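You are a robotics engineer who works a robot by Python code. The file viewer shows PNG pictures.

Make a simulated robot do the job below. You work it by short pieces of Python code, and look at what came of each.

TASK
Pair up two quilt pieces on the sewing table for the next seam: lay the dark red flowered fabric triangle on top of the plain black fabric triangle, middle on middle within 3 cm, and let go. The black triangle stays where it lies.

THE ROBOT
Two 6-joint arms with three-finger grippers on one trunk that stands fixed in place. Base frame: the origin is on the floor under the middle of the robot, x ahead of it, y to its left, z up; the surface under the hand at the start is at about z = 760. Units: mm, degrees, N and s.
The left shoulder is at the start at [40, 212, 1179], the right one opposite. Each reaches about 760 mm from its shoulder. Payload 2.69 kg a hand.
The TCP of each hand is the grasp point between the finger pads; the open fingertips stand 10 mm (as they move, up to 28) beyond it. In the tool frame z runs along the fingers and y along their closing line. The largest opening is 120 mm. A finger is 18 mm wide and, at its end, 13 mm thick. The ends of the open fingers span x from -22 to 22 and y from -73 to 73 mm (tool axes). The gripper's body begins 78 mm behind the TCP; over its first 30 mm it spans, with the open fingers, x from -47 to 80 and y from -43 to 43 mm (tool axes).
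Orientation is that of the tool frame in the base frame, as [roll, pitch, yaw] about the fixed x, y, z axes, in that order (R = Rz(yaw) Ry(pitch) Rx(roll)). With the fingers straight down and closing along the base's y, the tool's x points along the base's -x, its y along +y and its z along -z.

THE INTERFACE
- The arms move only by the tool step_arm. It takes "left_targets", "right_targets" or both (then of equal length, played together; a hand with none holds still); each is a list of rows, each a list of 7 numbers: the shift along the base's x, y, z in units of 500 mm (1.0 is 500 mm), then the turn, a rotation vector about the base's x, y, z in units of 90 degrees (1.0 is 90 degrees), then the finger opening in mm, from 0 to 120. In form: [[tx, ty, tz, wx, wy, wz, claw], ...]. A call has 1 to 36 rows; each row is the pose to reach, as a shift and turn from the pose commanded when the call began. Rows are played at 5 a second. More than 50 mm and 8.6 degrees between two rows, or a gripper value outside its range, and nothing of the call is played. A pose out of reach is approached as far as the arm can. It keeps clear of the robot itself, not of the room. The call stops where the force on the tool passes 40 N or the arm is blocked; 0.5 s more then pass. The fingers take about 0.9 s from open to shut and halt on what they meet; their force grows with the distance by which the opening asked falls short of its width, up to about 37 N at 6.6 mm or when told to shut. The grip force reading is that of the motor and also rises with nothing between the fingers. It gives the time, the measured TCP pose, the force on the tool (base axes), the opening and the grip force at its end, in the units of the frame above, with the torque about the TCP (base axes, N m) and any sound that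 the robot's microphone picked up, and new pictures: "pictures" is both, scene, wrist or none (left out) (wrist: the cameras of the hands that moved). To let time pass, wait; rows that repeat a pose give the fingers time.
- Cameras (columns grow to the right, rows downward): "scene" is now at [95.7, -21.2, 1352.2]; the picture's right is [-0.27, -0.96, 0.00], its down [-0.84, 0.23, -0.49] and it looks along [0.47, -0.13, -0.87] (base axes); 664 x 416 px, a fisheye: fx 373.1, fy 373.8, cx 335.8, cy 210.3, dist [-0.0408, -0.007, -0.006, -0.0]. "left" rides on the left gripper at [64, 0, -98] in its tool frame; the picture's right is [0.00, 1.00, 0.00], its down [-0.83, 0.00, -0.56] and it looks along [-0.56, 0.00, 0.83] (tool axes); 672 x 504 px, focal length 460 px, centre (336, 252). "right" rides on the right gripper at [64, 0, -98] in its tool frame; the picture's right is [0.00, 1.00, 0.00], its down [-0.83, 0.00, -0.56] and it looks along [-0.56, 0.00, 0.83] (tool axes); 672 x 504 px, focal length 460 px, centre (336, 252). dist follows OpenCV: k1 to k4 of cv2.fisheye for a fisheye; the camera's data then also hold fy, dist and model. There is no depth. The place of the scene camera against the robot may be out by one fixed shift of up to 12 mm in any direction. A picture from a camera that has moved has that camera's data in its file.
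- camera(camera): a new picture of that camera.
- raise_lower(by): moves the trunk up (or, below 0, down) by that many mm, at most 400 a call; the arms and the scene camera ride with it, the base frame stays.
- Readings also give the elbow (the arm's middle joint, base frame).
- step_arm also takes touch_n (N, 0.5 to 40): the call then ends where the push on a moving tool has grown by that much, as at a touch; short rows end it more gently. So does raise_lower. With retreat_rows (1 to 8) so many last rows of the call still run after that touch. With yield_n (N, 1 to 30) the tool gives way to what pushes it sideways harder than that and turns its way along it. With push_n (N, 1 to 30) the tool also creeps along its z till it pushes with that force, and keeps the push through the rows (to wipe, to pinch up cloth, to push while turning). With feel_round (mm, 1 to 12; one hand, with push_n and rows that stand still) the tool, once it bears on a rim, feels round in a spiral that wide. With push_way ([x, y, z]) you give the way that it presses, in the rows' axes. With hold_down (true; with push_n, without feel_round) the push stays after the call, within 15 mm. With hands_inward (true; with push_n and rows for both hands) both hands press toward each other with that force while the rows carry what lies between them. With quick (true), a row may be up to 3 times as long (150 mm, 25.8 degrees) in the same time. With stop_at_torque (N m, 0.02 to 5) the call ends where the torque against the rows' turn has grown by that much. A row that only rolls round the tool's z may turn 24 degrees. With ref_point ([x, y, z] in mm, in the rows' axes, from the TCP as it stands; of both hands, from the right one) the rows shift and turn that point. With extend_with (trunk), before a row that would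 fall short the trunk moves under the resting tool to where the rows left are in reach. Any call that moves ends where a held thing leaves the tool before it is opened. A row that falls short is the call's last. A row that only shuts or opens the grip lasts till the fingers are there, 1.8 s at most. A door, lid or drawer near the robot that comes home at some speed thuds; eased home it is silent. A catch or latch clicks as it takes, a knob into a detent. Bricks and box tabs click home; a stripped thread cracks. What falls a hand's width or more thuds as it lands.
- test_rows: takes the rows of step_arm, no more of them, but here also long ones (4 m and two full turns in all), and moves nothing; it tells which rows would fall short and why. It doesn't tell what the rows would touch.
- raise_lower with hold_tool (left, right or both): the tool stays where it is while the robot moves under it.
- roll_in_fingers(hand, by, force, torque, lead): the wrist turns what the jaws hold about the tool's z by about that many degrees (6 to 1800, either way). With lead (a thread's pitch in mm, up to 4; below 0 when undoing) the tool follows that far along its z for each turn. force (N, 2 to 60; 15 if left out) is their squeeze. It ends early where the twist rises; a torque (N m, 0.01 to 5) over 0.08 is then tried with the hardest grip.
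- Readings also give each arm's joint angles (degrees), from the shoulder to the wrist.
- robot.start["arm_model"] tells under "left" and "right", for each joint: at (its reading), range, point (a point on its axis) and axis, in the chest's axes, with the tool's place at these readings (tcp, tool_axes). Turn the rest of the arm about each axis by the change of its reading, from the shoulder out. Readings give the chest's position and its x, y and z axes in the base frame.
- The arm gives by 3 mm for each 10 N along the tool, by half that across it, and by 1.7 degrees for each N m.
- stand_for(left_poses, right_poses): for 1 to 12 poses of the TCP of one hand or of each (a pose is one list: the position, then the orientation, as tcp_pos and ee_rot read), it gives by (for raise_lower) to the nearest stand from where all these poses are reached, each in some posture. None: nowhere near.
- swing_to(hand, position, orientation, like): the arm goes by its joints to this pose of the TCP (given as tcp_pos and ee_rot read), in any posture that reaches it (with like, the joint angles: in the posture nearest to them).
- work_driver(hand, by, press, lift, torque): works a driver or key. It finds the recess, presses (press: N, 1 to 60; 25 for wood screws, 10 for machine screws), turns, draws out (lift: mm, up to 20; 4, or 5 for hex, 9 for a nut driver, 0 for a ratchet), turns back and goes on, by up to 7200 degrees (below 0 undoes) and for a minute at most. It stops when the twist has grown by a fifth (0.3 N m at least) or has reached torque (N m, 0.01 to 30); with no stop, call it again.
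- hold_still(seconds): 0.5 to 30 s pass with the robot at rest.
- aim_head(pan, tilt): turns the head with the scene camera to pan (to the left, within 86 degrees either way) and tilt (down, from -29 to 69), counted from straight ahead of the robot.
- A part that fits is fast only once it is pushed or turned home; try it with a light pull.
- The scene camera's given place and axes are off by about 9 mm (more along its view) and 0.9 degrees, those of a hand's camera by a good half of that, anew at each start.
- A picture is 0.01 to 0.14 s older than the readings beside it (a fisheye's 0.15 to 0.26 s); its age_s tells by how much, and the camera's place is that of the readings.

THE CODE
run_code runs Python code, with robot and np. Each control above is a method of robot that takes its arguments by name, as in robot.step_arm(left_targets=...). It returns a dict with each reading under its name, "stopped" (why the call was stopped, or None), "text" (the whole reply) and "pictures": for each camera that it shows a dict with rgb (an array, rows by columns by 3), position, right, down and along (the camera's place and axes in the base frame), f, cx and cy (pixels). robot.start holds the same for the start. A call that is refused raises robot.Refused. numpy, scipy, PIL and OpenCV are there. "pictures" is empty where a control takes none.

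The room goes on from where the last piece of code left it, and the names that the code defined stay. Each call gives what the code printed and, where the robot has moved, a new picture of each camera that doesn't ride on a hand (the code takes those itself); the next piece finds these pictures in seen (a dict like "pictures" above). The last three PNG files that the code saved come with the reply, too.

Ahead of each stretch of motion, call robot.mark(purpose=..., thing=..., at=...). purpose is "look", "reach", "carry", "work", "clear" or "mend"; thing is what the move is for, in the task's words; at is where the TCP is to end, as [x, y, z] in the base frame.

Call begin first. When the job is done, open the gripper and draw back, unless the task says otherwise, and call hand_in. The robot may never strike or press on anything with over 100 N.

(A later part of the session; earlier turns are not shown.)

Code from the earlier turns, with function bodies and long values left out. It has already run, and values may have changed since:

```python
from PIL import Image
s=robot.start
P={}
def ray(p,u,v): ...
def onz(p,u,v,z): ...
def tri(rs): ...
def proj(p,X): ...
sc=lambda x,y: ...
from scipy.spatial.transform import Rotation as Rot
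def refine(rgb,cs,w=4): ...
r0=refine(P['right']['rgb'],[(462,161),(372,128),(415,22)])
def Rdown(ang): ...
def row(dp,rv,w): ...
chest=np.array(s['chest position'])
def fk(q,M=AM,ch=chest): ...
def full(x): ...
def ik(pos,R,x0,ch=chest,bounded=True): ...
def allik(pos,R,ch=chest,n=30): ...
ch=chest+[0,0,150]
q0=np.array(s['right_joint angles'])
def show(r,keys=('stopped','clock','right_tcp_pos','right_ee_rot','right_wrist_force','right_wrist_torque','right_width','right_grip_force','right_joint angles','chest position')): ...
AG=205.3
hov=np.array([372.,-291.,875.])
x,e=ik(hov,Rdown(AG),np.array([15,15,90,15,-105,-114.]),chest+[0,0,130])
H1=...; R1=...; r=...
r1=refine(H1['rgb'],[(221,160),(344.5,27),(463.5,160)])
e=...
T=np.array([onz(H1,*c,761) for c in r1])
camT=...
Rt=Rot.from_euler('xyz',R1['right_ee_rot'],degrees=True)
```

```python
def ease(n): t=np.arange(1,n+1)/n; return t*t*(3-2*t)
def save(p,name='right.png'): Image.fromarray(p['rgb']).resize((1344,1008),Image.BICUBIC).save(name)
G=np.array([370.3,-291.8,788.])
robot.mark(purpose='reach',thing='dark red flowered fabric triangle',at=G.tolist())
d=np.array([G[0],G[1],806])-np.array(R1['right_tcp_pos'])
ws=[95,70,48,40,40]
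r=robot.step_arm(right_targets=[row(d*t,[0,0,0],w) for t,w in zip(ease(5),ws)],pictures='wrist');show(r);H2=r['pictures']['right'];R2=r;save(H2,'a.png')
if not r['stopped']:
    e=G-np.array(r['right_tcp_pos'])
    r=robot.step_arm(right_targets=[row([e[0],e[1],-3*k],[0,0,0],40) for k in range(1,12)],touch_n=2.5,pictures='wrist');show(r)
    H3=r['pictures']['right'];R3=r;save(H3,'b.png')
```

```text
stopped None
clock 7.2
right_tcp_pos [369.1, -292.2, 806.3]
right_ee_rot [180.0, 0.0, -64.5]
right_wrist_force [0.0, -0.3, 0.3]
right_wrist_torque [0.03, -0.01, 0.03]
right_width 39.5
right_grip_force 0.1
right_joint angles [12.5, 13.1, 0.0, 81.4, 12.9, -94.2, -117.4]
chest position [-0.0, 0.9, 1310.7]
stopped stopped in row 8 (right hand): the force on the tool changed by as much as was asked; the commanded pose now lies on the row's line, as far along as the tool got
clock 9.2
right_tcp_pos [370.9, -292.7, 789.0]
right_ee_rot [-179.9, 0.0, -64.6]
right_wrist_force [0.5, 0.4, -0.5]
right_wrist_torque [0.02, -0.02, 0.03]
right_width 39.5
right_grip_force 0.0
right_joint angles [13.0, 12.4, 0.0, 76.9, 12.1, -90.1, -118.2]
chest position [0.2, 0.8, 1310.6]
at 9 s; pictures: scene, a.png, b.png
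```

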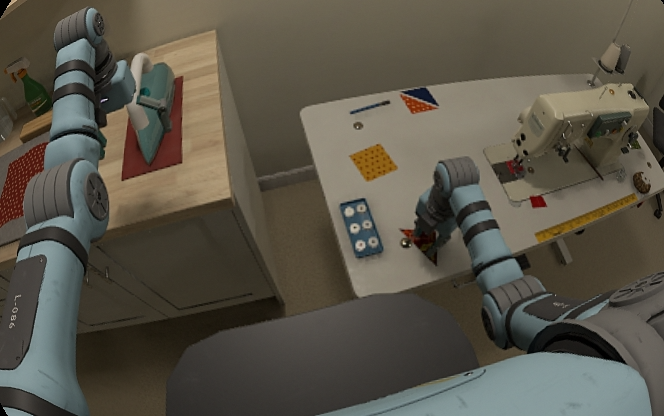

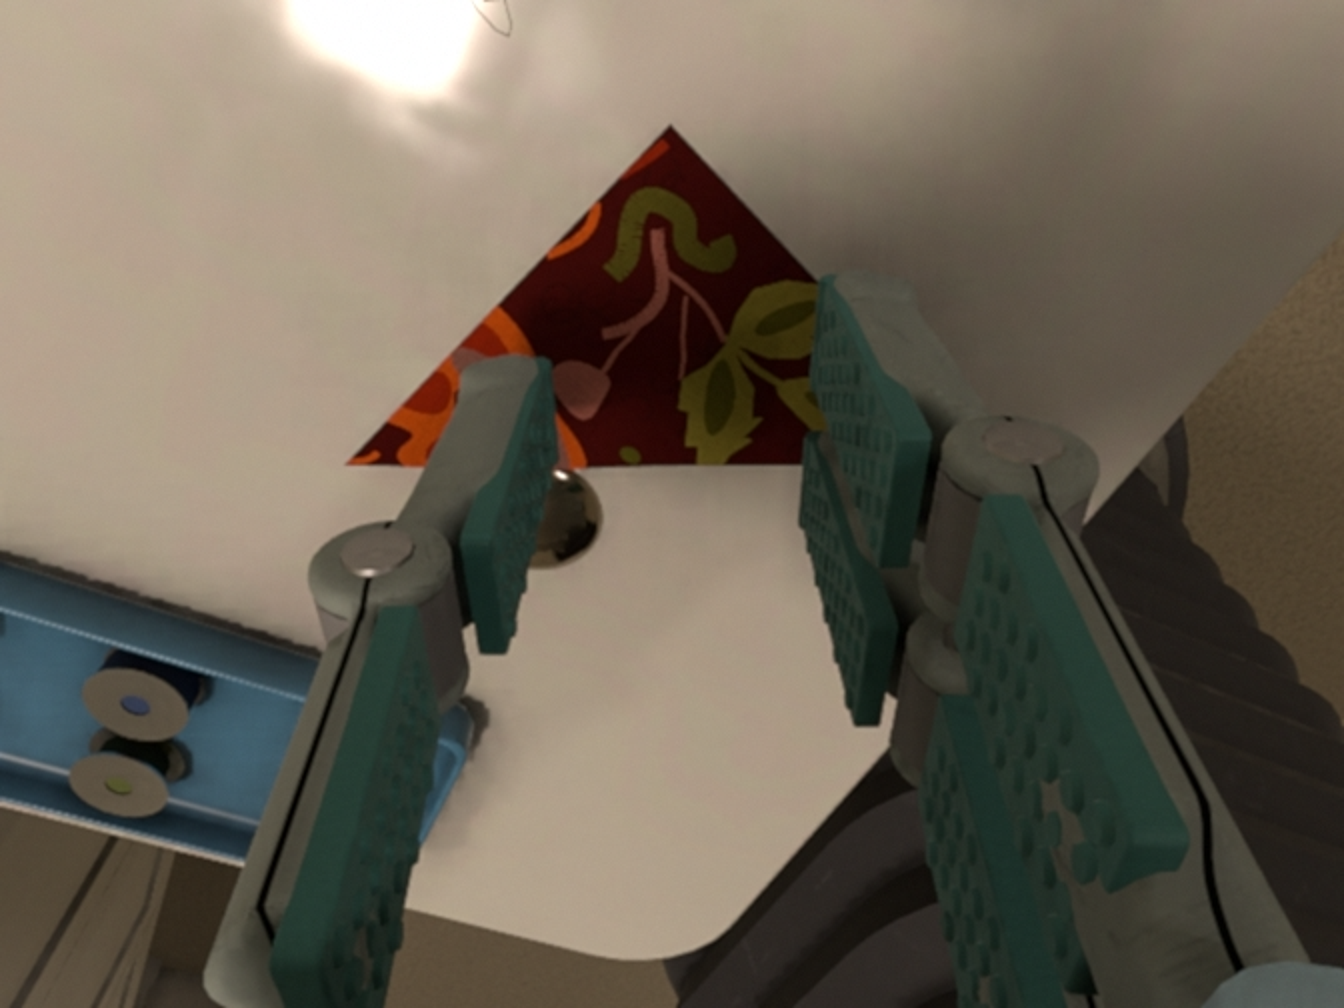

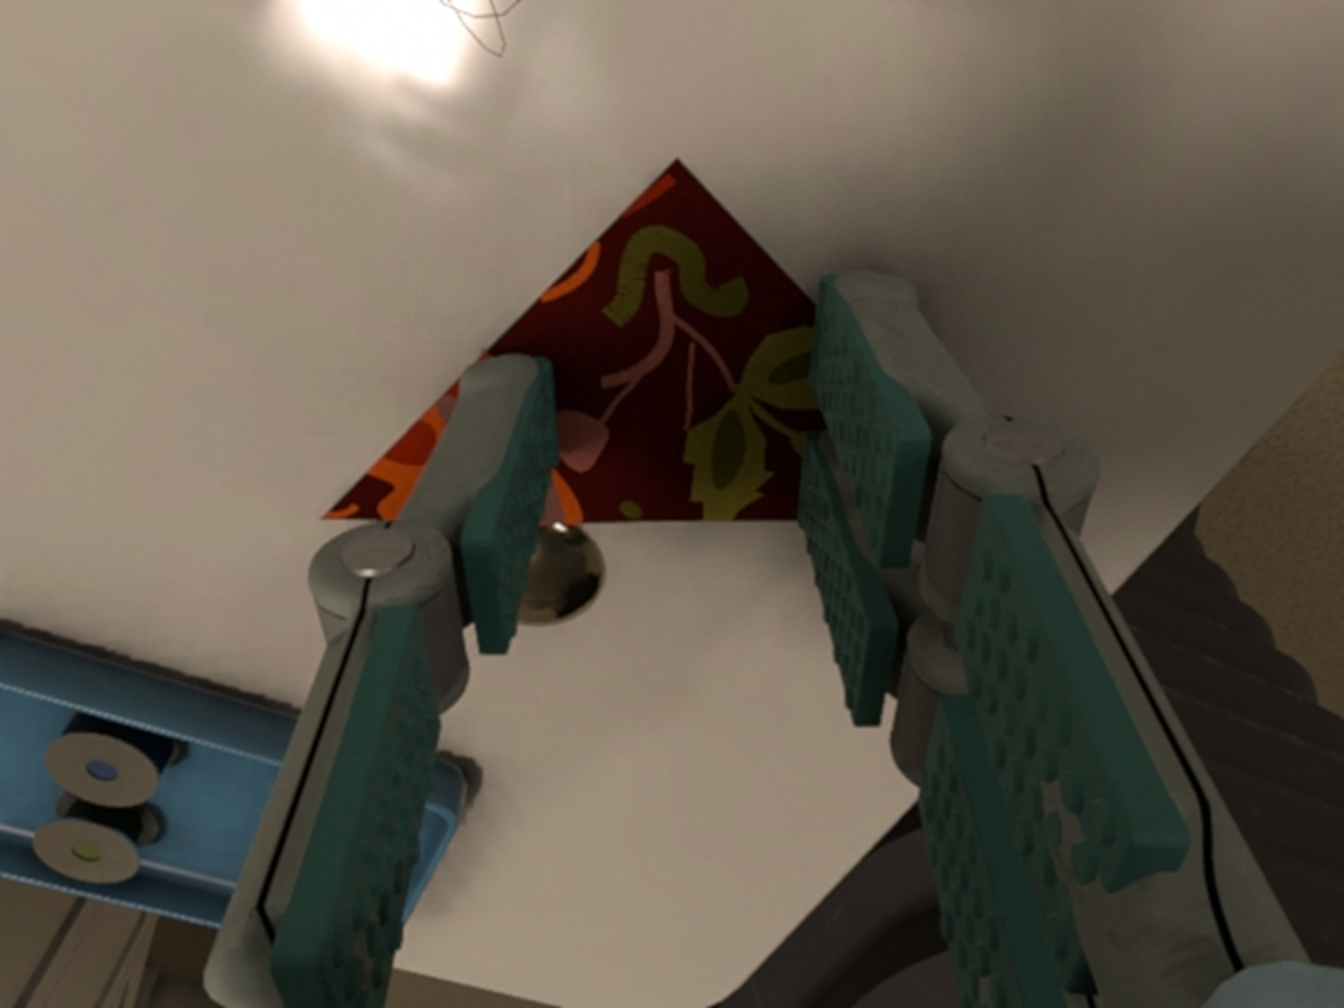

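```python
r=robot.step_arm(right_targets=[row([0,0,0],[0,0,0],w) for w in (40,40,40,27,14,0)],push_n=5,pictures='wrist');print(r['text'])
H4=r['pictures']['right'];R4=r;save(H4,'a.png')
```

```text
clock: 20.7
left_tcp_pos: [551.2, 211.6, 1082.8]
left_ee_rot: [-179.9, 0.0, -179.9]
left_wrist_force: [-0.4, 0.0, 0.0]
left_mean force: [-0.03, -0.03, -0.02]
left_wrist_torque: [0.01, 0.02, -0.01]
left_width: 119.9
left_grip_force: 0.0
left_joint angles: [68.5, 0.0, 0.0, 46.2, 0.0, -114.7, 0.0]
left_elbow: [321.0, 211.1, 1228.5]
right_tcp_pos: [369.4, -291.4, 787.6]
right_ee_rot: [180.0, -0.1, -64.5]
right_wrist_force: [-0.4, -0.9, 5.5]
right_mean force: [-0.19, -0.38, 4.68]
right_wrist_torque: [0.0, -0.01, -0.01]
right_width: 1.7
right_grip_force: 37.1
right_joint angles: [13.2, 12.2, 0.0, 76.0, 11.9, -89.5, -118.4]
right_elbow: [130.2, -273.1, 1037.0]
right joints allow a turn about the tool's z of: [290.0, -50.0]
trunk travel left (down, up): [-436.0, 62.0]
chest position: [-1.5, 0.7, 1309.0]
chest axes: [[1.0, 0.0, 0.0005], [0.0, 1.0, -0.0004], [-0.0005, 0.0004, 1.0]]
head pan, tilt: [-15.6, 60.5]
at 21 s; pictures: scene, a.png
```

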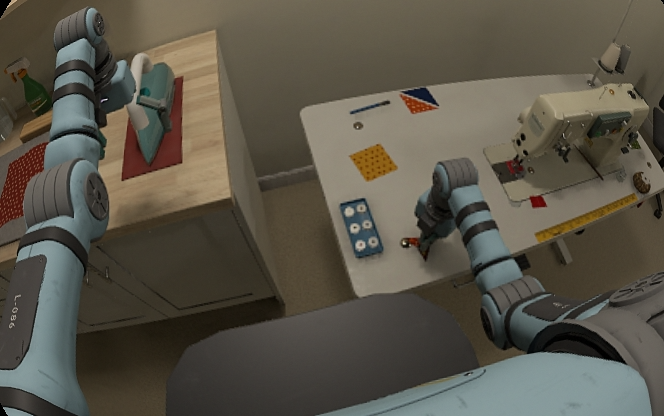

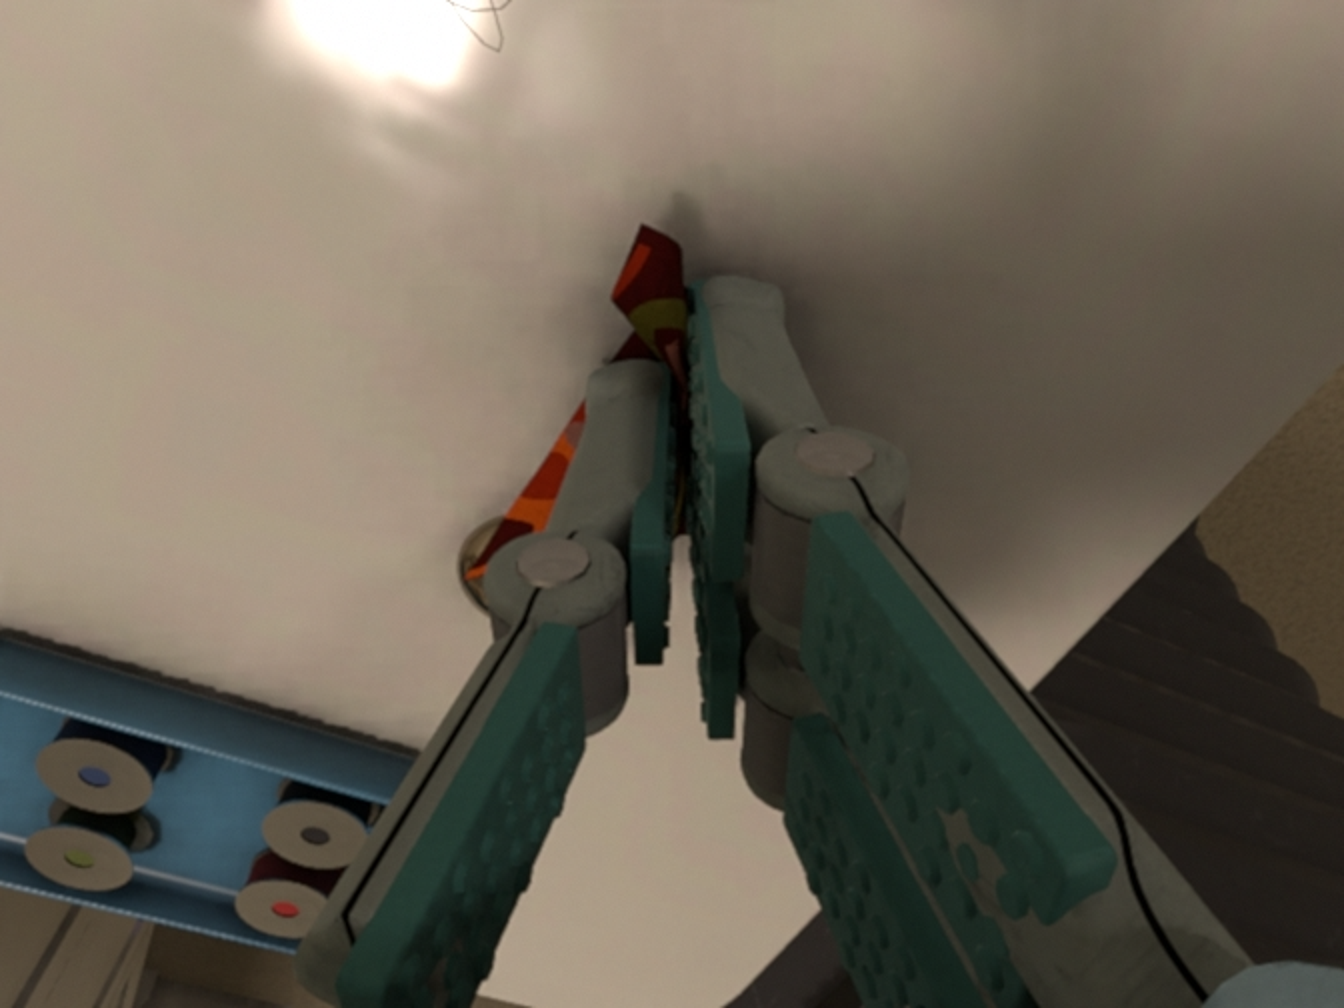

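```python
B=np.array([362.3,-427.5,791.])
robot.mark(purpose='carry',thing='dark red flowered fabric triangle',at=B.tolist())
p=np.array(R4['right_tcp_pos'])
v=np.r_[[0,0,0],[.2,.4,.6,.8],np.ones(18),[.8,.6,.4,.2]];u=np.cumsum(v)/v.sum()
zz=np.r_[ease(7),np.ones(len(u)-7)]*58
rows=[row([(B[0]-p[0])*a,(B[1]-p[1])*a,z],[0,0,-179.9*a],0) for a,z in zip(u,zz)]
t=robot.test_rows(right_targets=rows);print(t['text'])
if 'would fall short' not in t['text']:
    r=robot.step_arm(right_targets=rows,pictures='both');show(r)
    H5=r['pictures']['right'];R5=r;save(H5,'a.png')
    Image.fromarray(r['pictures']['scene']['rgb']).crop((380,130,580,290)).resize((1000,800),Image.LANCZOS).save('crop.png')
```

```text
every row is in reach
stopped None
clock 27.0
right_tcp_pos [362.0, -427.9, 841.9]
right_ee_rot [179.8, 0.2, 115.3]
right_wrist_force [-0.7, 0.6, -0.5]
right_wrist_torque [0.04, -0.03, 0.03]
right_width 1.7
right_grip_force 37.1
right_joint angles [14.5, 34.0, 0.0, 74.2, 32.7, -91.1, 55.9]
chest position [0.1, -0.5, 1308.9]
at 27 s; pictures: scene, a.png, crop.png
```

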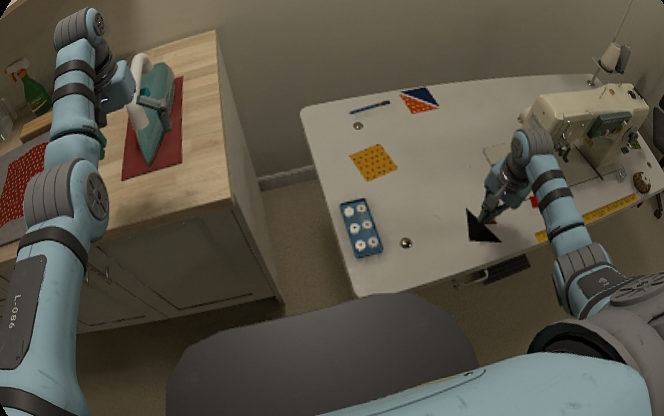

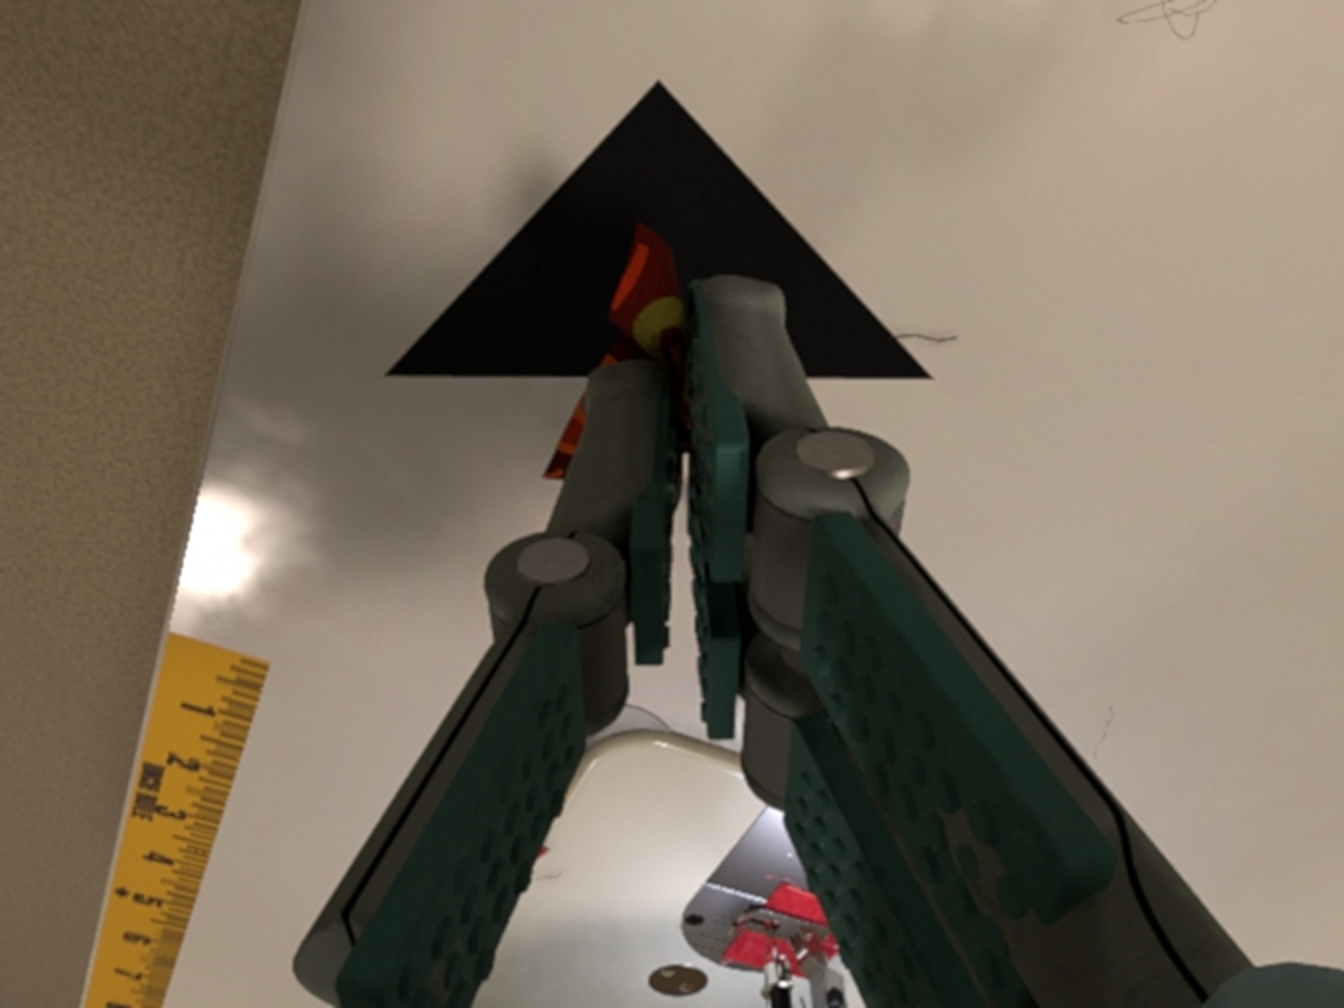

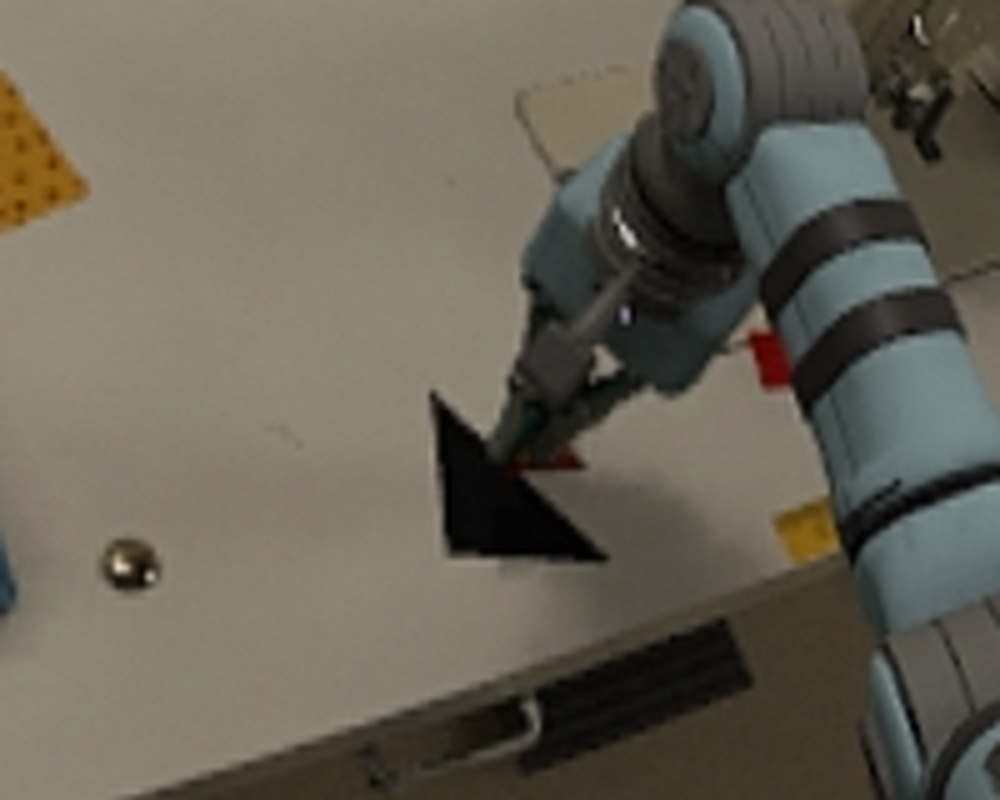

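```python
h=lambda x,y:(x/2-.25,y/2-.25)
def intool(X,R): return Rot.from_euler('xyz',R['right_ee_rot'],degrees=True).inv().apply(np.array(X)-np.array(R['right_tcp_pos']))
Z=762
r3=np.array([onz(H3,*h(*c),Z) for c in [(319,519),(677,157)]]);print('red at touch, tool',intool(r3,R3))
r2=np.array([onz(H2,*h(*c),Z) for c in [(344,464),(671,124)]]);print('red at 806, tool',intool(r2,R2))
print('red at hover, tool',intool([onz(H1,*c,Z) for c in r1],R1))
b5=np.array([onz(H5,*h(*c),Z) for c in [(384,376),(658,80),(933,378)]]);print('black',b5,b5.mean(0));print(intool(b5,R5))
S=[robot.camera(camera='scene')['pictures']['scene'] for _ in range(6)];S5=S[0]
Hs=[robot.camera(camera='right')['pictures']['right'] for _ in range(4)]
av=lambda L:np.mean([q['rgb'].astype(float) for q in L],0)
gam=lambda a,g=.6:(255*(a/255)**g).astype(np.uint8)
Image.fromarray(gam(av(S))).crop((455,190,520,255)).resize((1040,1040),Image.BICUBIC).save('crop.png')
Image.fromarray(gam(av(Hs))).crop((240,90,440,290)).resize((1000,1000),Image.BICUBIC).save('a.png')
s5=lambda x,y:np.array((380+x/5-.5,130+y/5-.5))
off=np.mean([proj(S5,X)-s5(*c) for X,c in zip(b5,[(611,561),(448,555),(432,388)])],0);print(off)
X,e=tri([ray(S5,*(s5(589,468)+off)),ray(H5,*h(543,477))]);print('tip',X,e,intool(X,R5))
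```

```text
red at touch, tool [[-24.5 -58.7  27.1]
 [ 34.    0.7  27. ]]
red at 806, tool [[-22.8 -58.9  44.3]
 [ 35.3   0.   44.3]]
red at hover, tool [[-24.3 -55.3 112.3]
 [ 34.7   4.3 112.3]
 [-23.6  62.5 112.3]]
black [[ 317.5 -475.1  762. ]
 [ 345.6 -397.1  762. ]
 [ 423.6 -424.7  762. ]] [ 362.2 -432.3  762. ]
[[-23.4 -60.7  79.8]
 [ 35.2  -1.9  79.8]
 [-23.1  56.8  80.2]]
[-1.8 -3.6]
tip [ 354.2 -468.3  788.3] [np.float64(0.7422603611012272), np.float64(0.7422603611011352)] [-33.  -24.5  53.6]
at 27 s; pictures: crop.png, a.png
```

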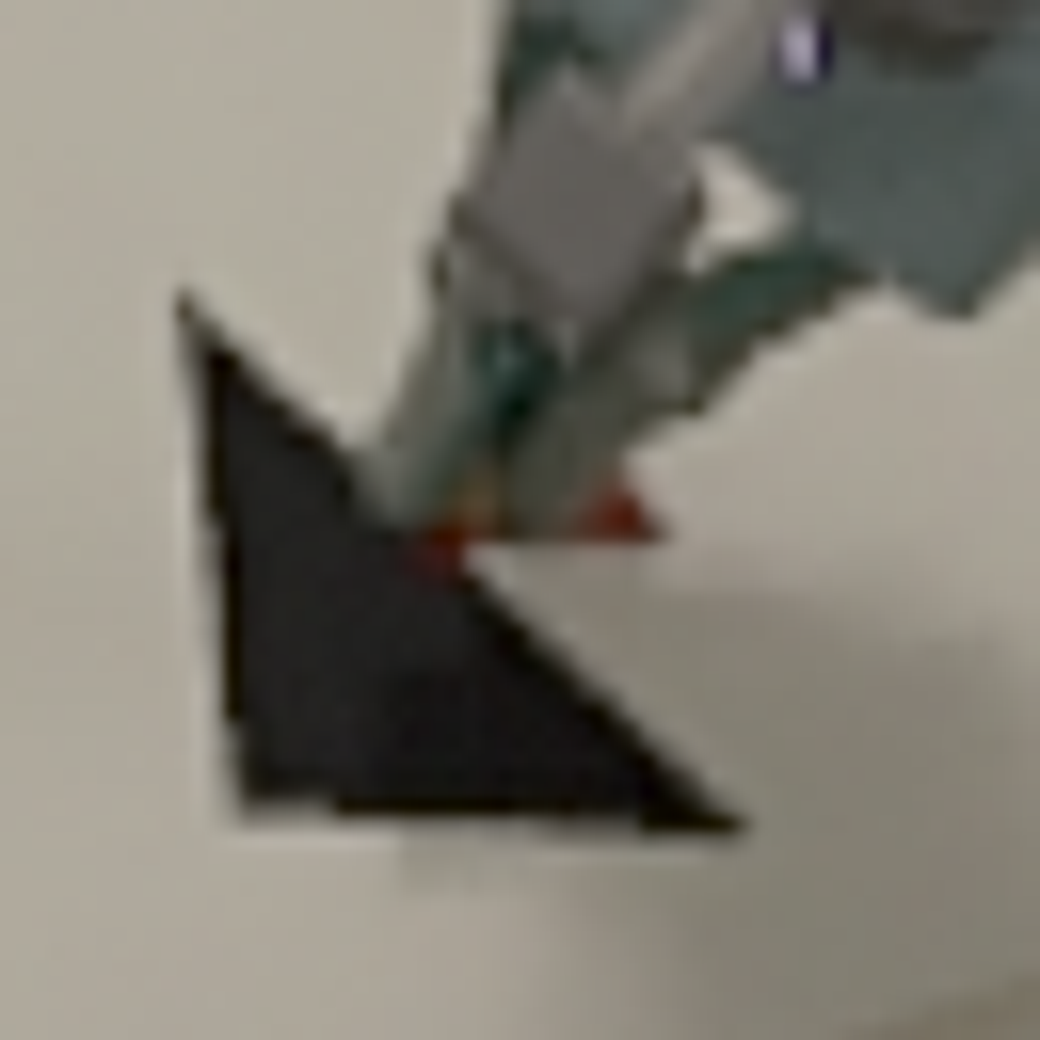

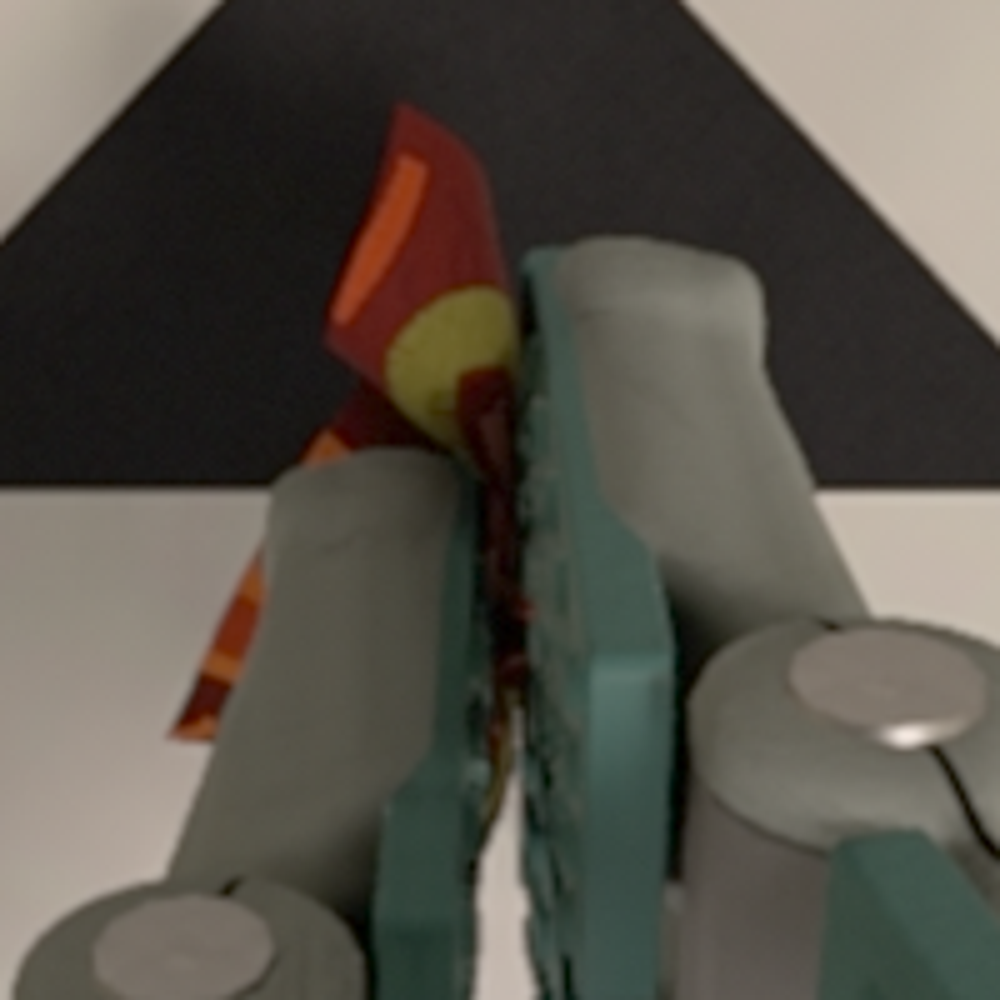

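```python
ch=chest+[0,0,131]
F={n:fk(np.array(R['right_joint angles']),ch=ch)[0] for n,R in [('2',R2),('3',R3),('4',R4),('5',R5)]};print(F)
dz=float(np.clip(F['3'][2]+2.5-F['5'][2],-53,-50));print(dz)
robot.mark(purpose='carry',thing='dark red flowered fabric triangle',at=[359.8,-428.,791.5])
n=13;v=np.r_[.4,.8,np.ones(n-5),.8,.5,.25];u=np.cumsum(v)/v.sum()
rows=[row([-2.2*min(1,2.5*a),0,dz*a],[0,0,0],0) for a in u]
r=robot.step_arm(right_targets=rows,touch_n=2.5,pictures='both');show(r)
H6=r['pictures']['right'];R6=r;save(H6,'a.png');print(fk(np.array(r['right_joint angles']),ch=ch)[0])
Image.fromarray(gam(r['pictures']['scene']['rgb'])).crop((455,190,520,255)).resize((1040,1040),Image.BICUBIC).save('crop.png')
```

```text
{'2': array([ 369. , -291.8,  807. ]), '3': array([ 370.8, -291.7,  790.6]), '4': array([ 371.1, -291.1,  787.8]), '5': array([ 363.3, -427.1,  843.3])}
-50.2245948341897
stopped None
clock 30.6
right_tcp_pos [360.8, -427.5, 792.2]
right_ee_rot [179.8, 0.1, 115.4]
right_wrist_force [-0.4, 0.4, 0.2]
right_wrist_torque [-0.03, -0.01, 0.06]
right_width 1.7
right_grip_force 36.5
right_joint angles [16.4, 30.0, 0.0, 61.3, 28.9, -81.2, 50.6]
chest position [0.1, -0.6, 1309.0]
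[ 361.5 -428.1  793.8]
at 31 s; pictures: scene, a.png, crop.png
```

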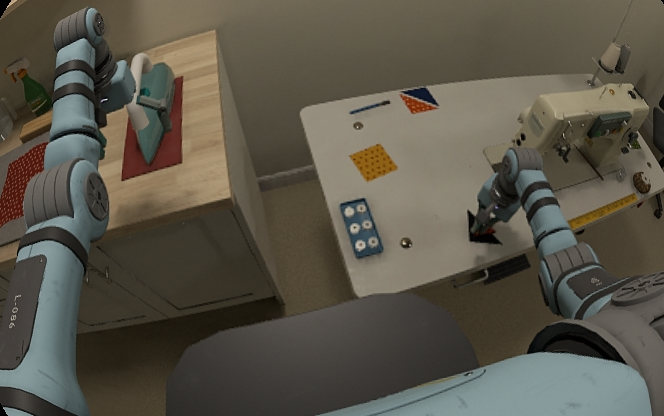

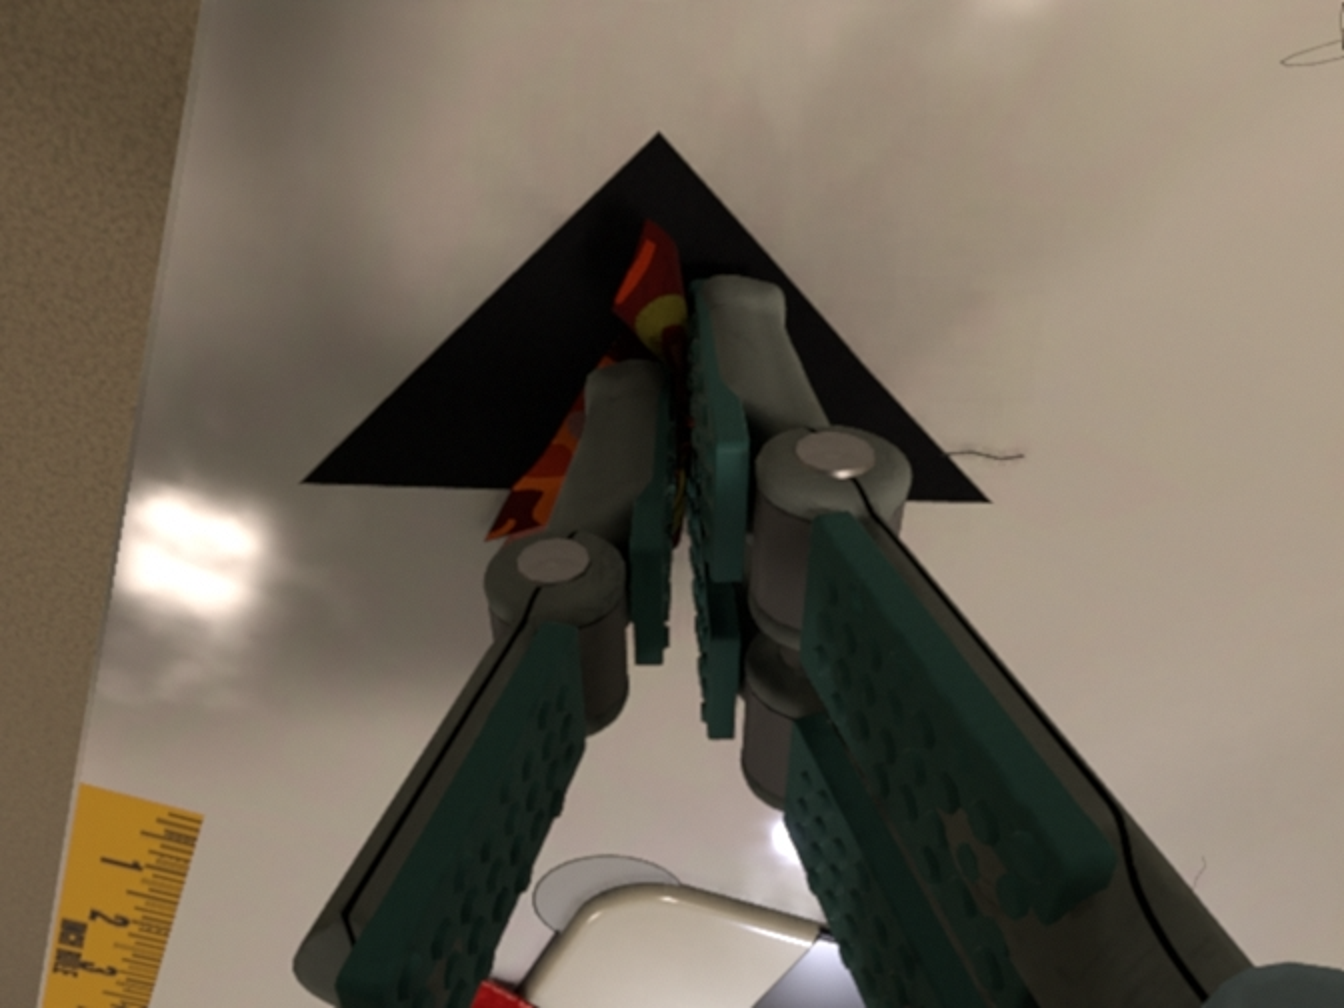

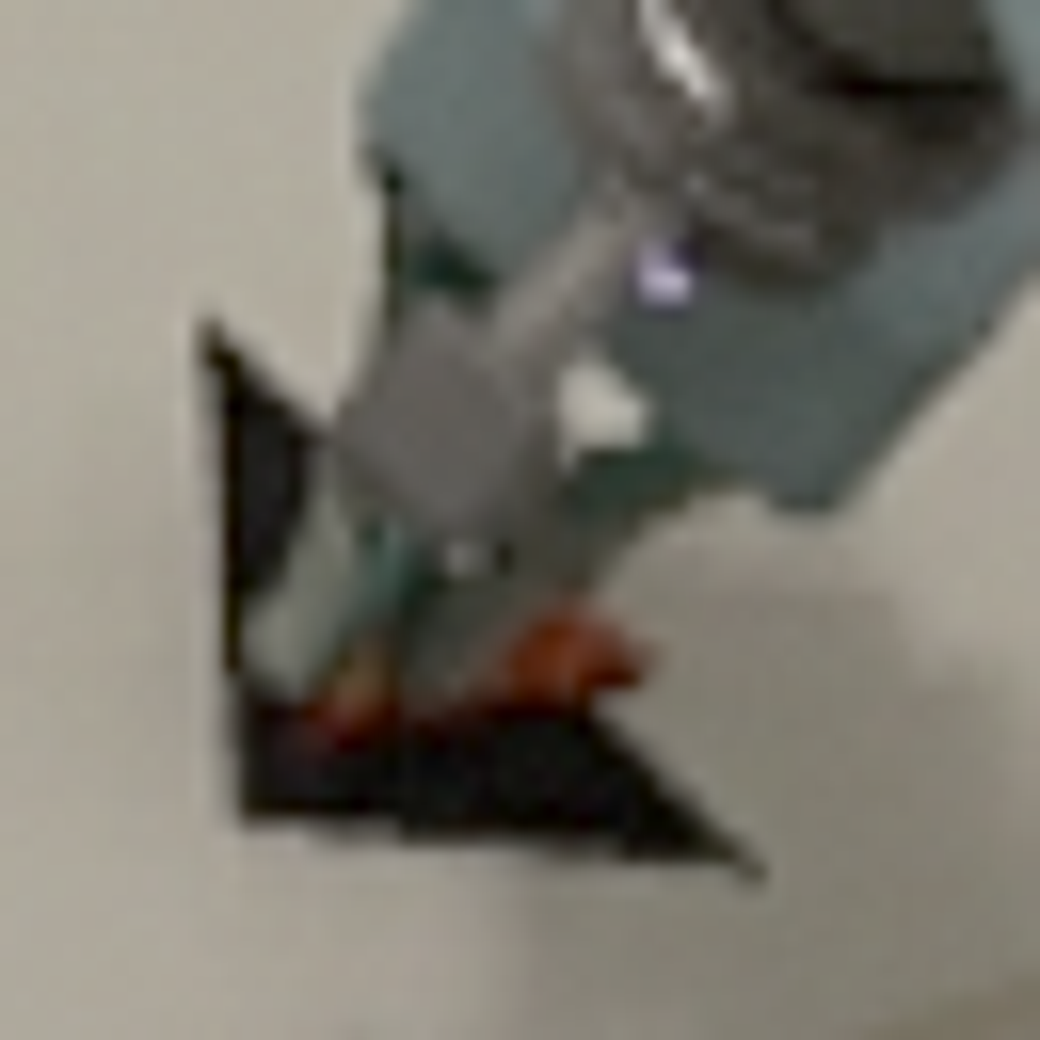

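```python
b6=np.array([onz(H6,*h(*c),Z) for c in [(300,483),(659,131),(992,502)]]);print('black',b6,b6.mean(0),b6-b5)
robot.mark(purpose='clear',thing='dark red flowered fabric triangle',at=[360.,-427.5,791.])
ws=[13,19,25,31,37,43,50]
r=robot.step_arm(right_targets=[row([-1.5*a,0,-1.5*a],[0,0,0],w) for a,w in zip(ease(7),ws)],pictures='both');show(r)
H7=r['pictures']['right'];R7=r;save(H7,'a.png')
Image.fromarray(gam(r['pictures']['scene']['rgb'])).crop((455,190,520,255)).resize((1040,1040),Image.BICUBIC).save('crop.png')
```

```text
black [[ 313.1 -471.6  762. ]
 [ 343.4 -395.6  762. ]
 [ 419.3 -424.9  762. ]] [ 358.6 -430.7  762. ] [[-4.4  3.5  0. ]
 [-2.2  1.5  0. ]
 [-4.3 -0.2  0. ]]
stopped None
clock 32.5
right_tcp_pos [360.0, -425.9, 791.7]
right_ee_rot [179.9, 0.1, 115.4]
right_wrist_force [-0.1, 1.3, 0.4]
right_wrist_torque [0.01, -0.01, 0.01]
right_width 50.5
right_grip_force 0.1
right_joint angles [16.2, 29.9, 0.0, 61.4, 28.9, -81.1, 50.6]
chest position [0.1, -0.6, 1309.0]
at 33 s; pictures: scene, a.png, crop.png
```

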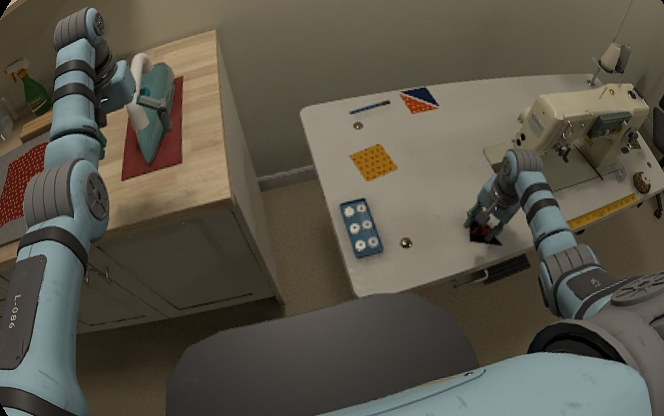

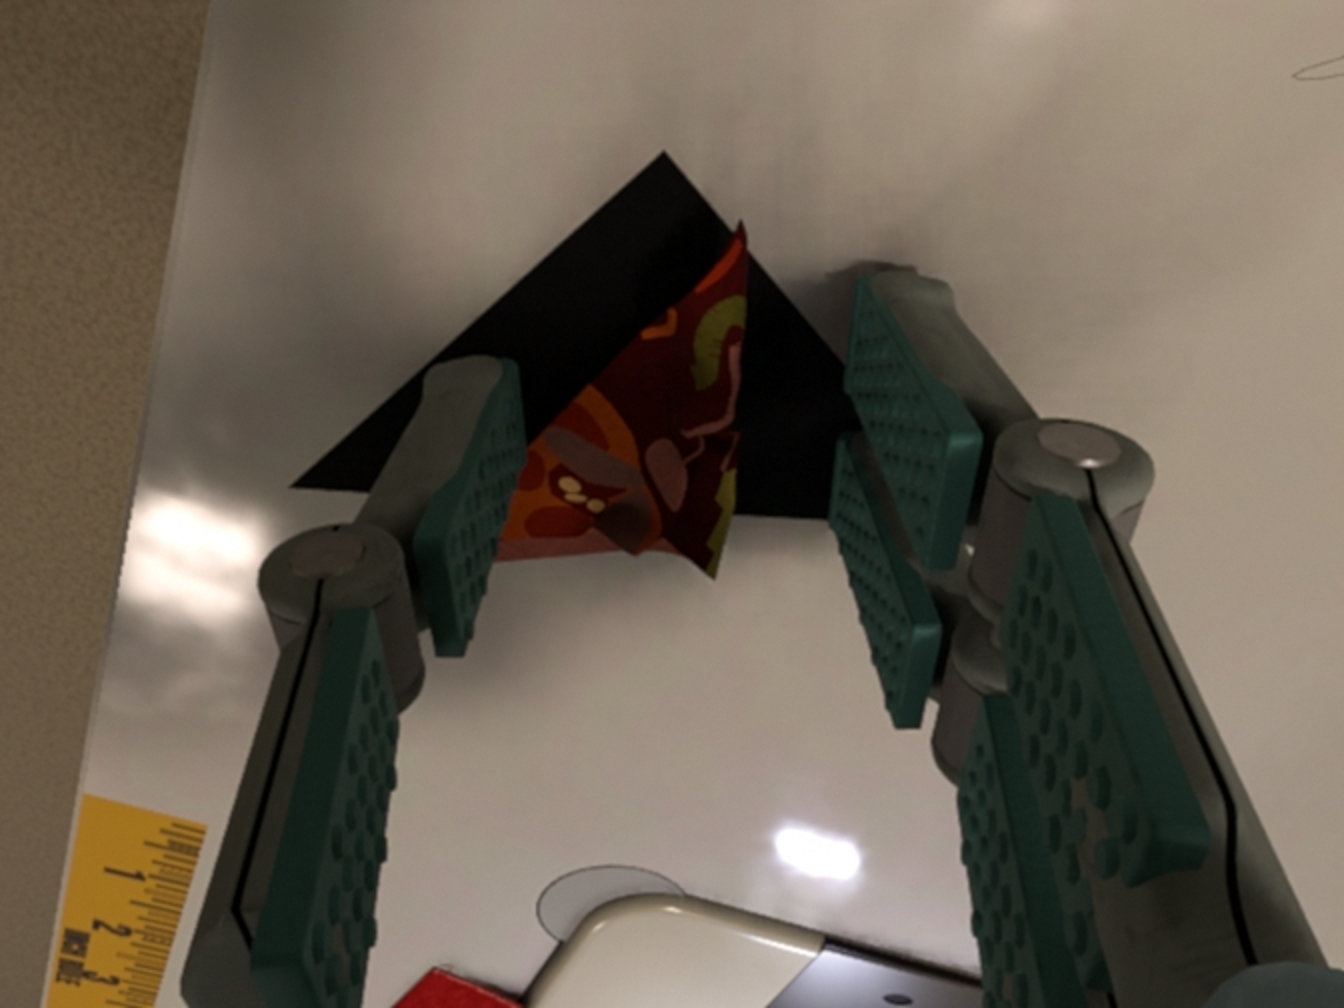

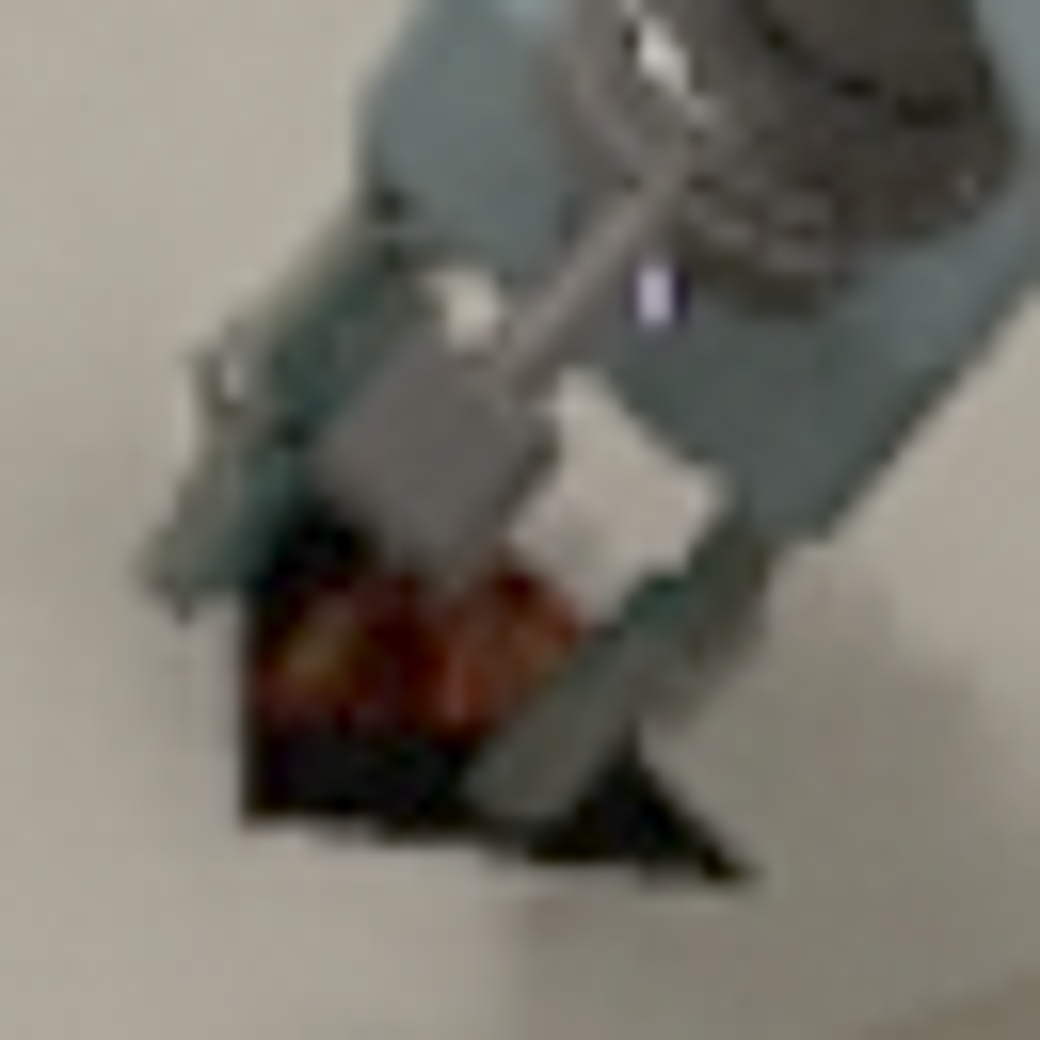

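```python
Hs=[robot.camera(camera='right')['pictures']['right'] for _ in range(6)];H8=Hs[0]
Image.fromarray(gam(av(Hs),.5)).crop((200,90,420,310)).resize((1100,1100),Image.BICUBIC).save('a.png')
save(H8,'b.png')
Image.fromarray(gam(H6['rgb'],.5)).crop((200,90,420,310)).resize((1100,1100),Image.BICUBIC).save('crop.png')
for c in [(289,487),(664,150),(742,219),(715,578),(640,555),(665,540),(497,560),(497,541)]:
    print(c,intool(onz(H8,*h(*c),762),R7),intool(onz(H8,*h(*c),775),R7))
```

```text
(289, 487) [-19.4 -62.5  29.6] [-11.1 -56.1  16.6]
(664, 150) [33.6 -1.3 29.6] [36.5 -1.1 16.6]
(742, 219) [24.6  9.4 29.7] [28.4  8.4 16.7]
(715, 578) [-38.    7.7  29.8] [-27.7   6.9  16.8]
(640, 555) [-33.   -5.4  29.7] [-23.2  -4.8  16.7]
(665, 540) [-29.8  -1.1  29.8] [-20.4  -1.   16.7]
(497, 560) [-34.2 -30.   29.7] [-24.3 -27.   16.7]
(497, 541) [-30.2 -29.6  29.7] [-20.7 -26.6  16.7]
at 33 s; pictures: a.png, b.png, crop.png
```

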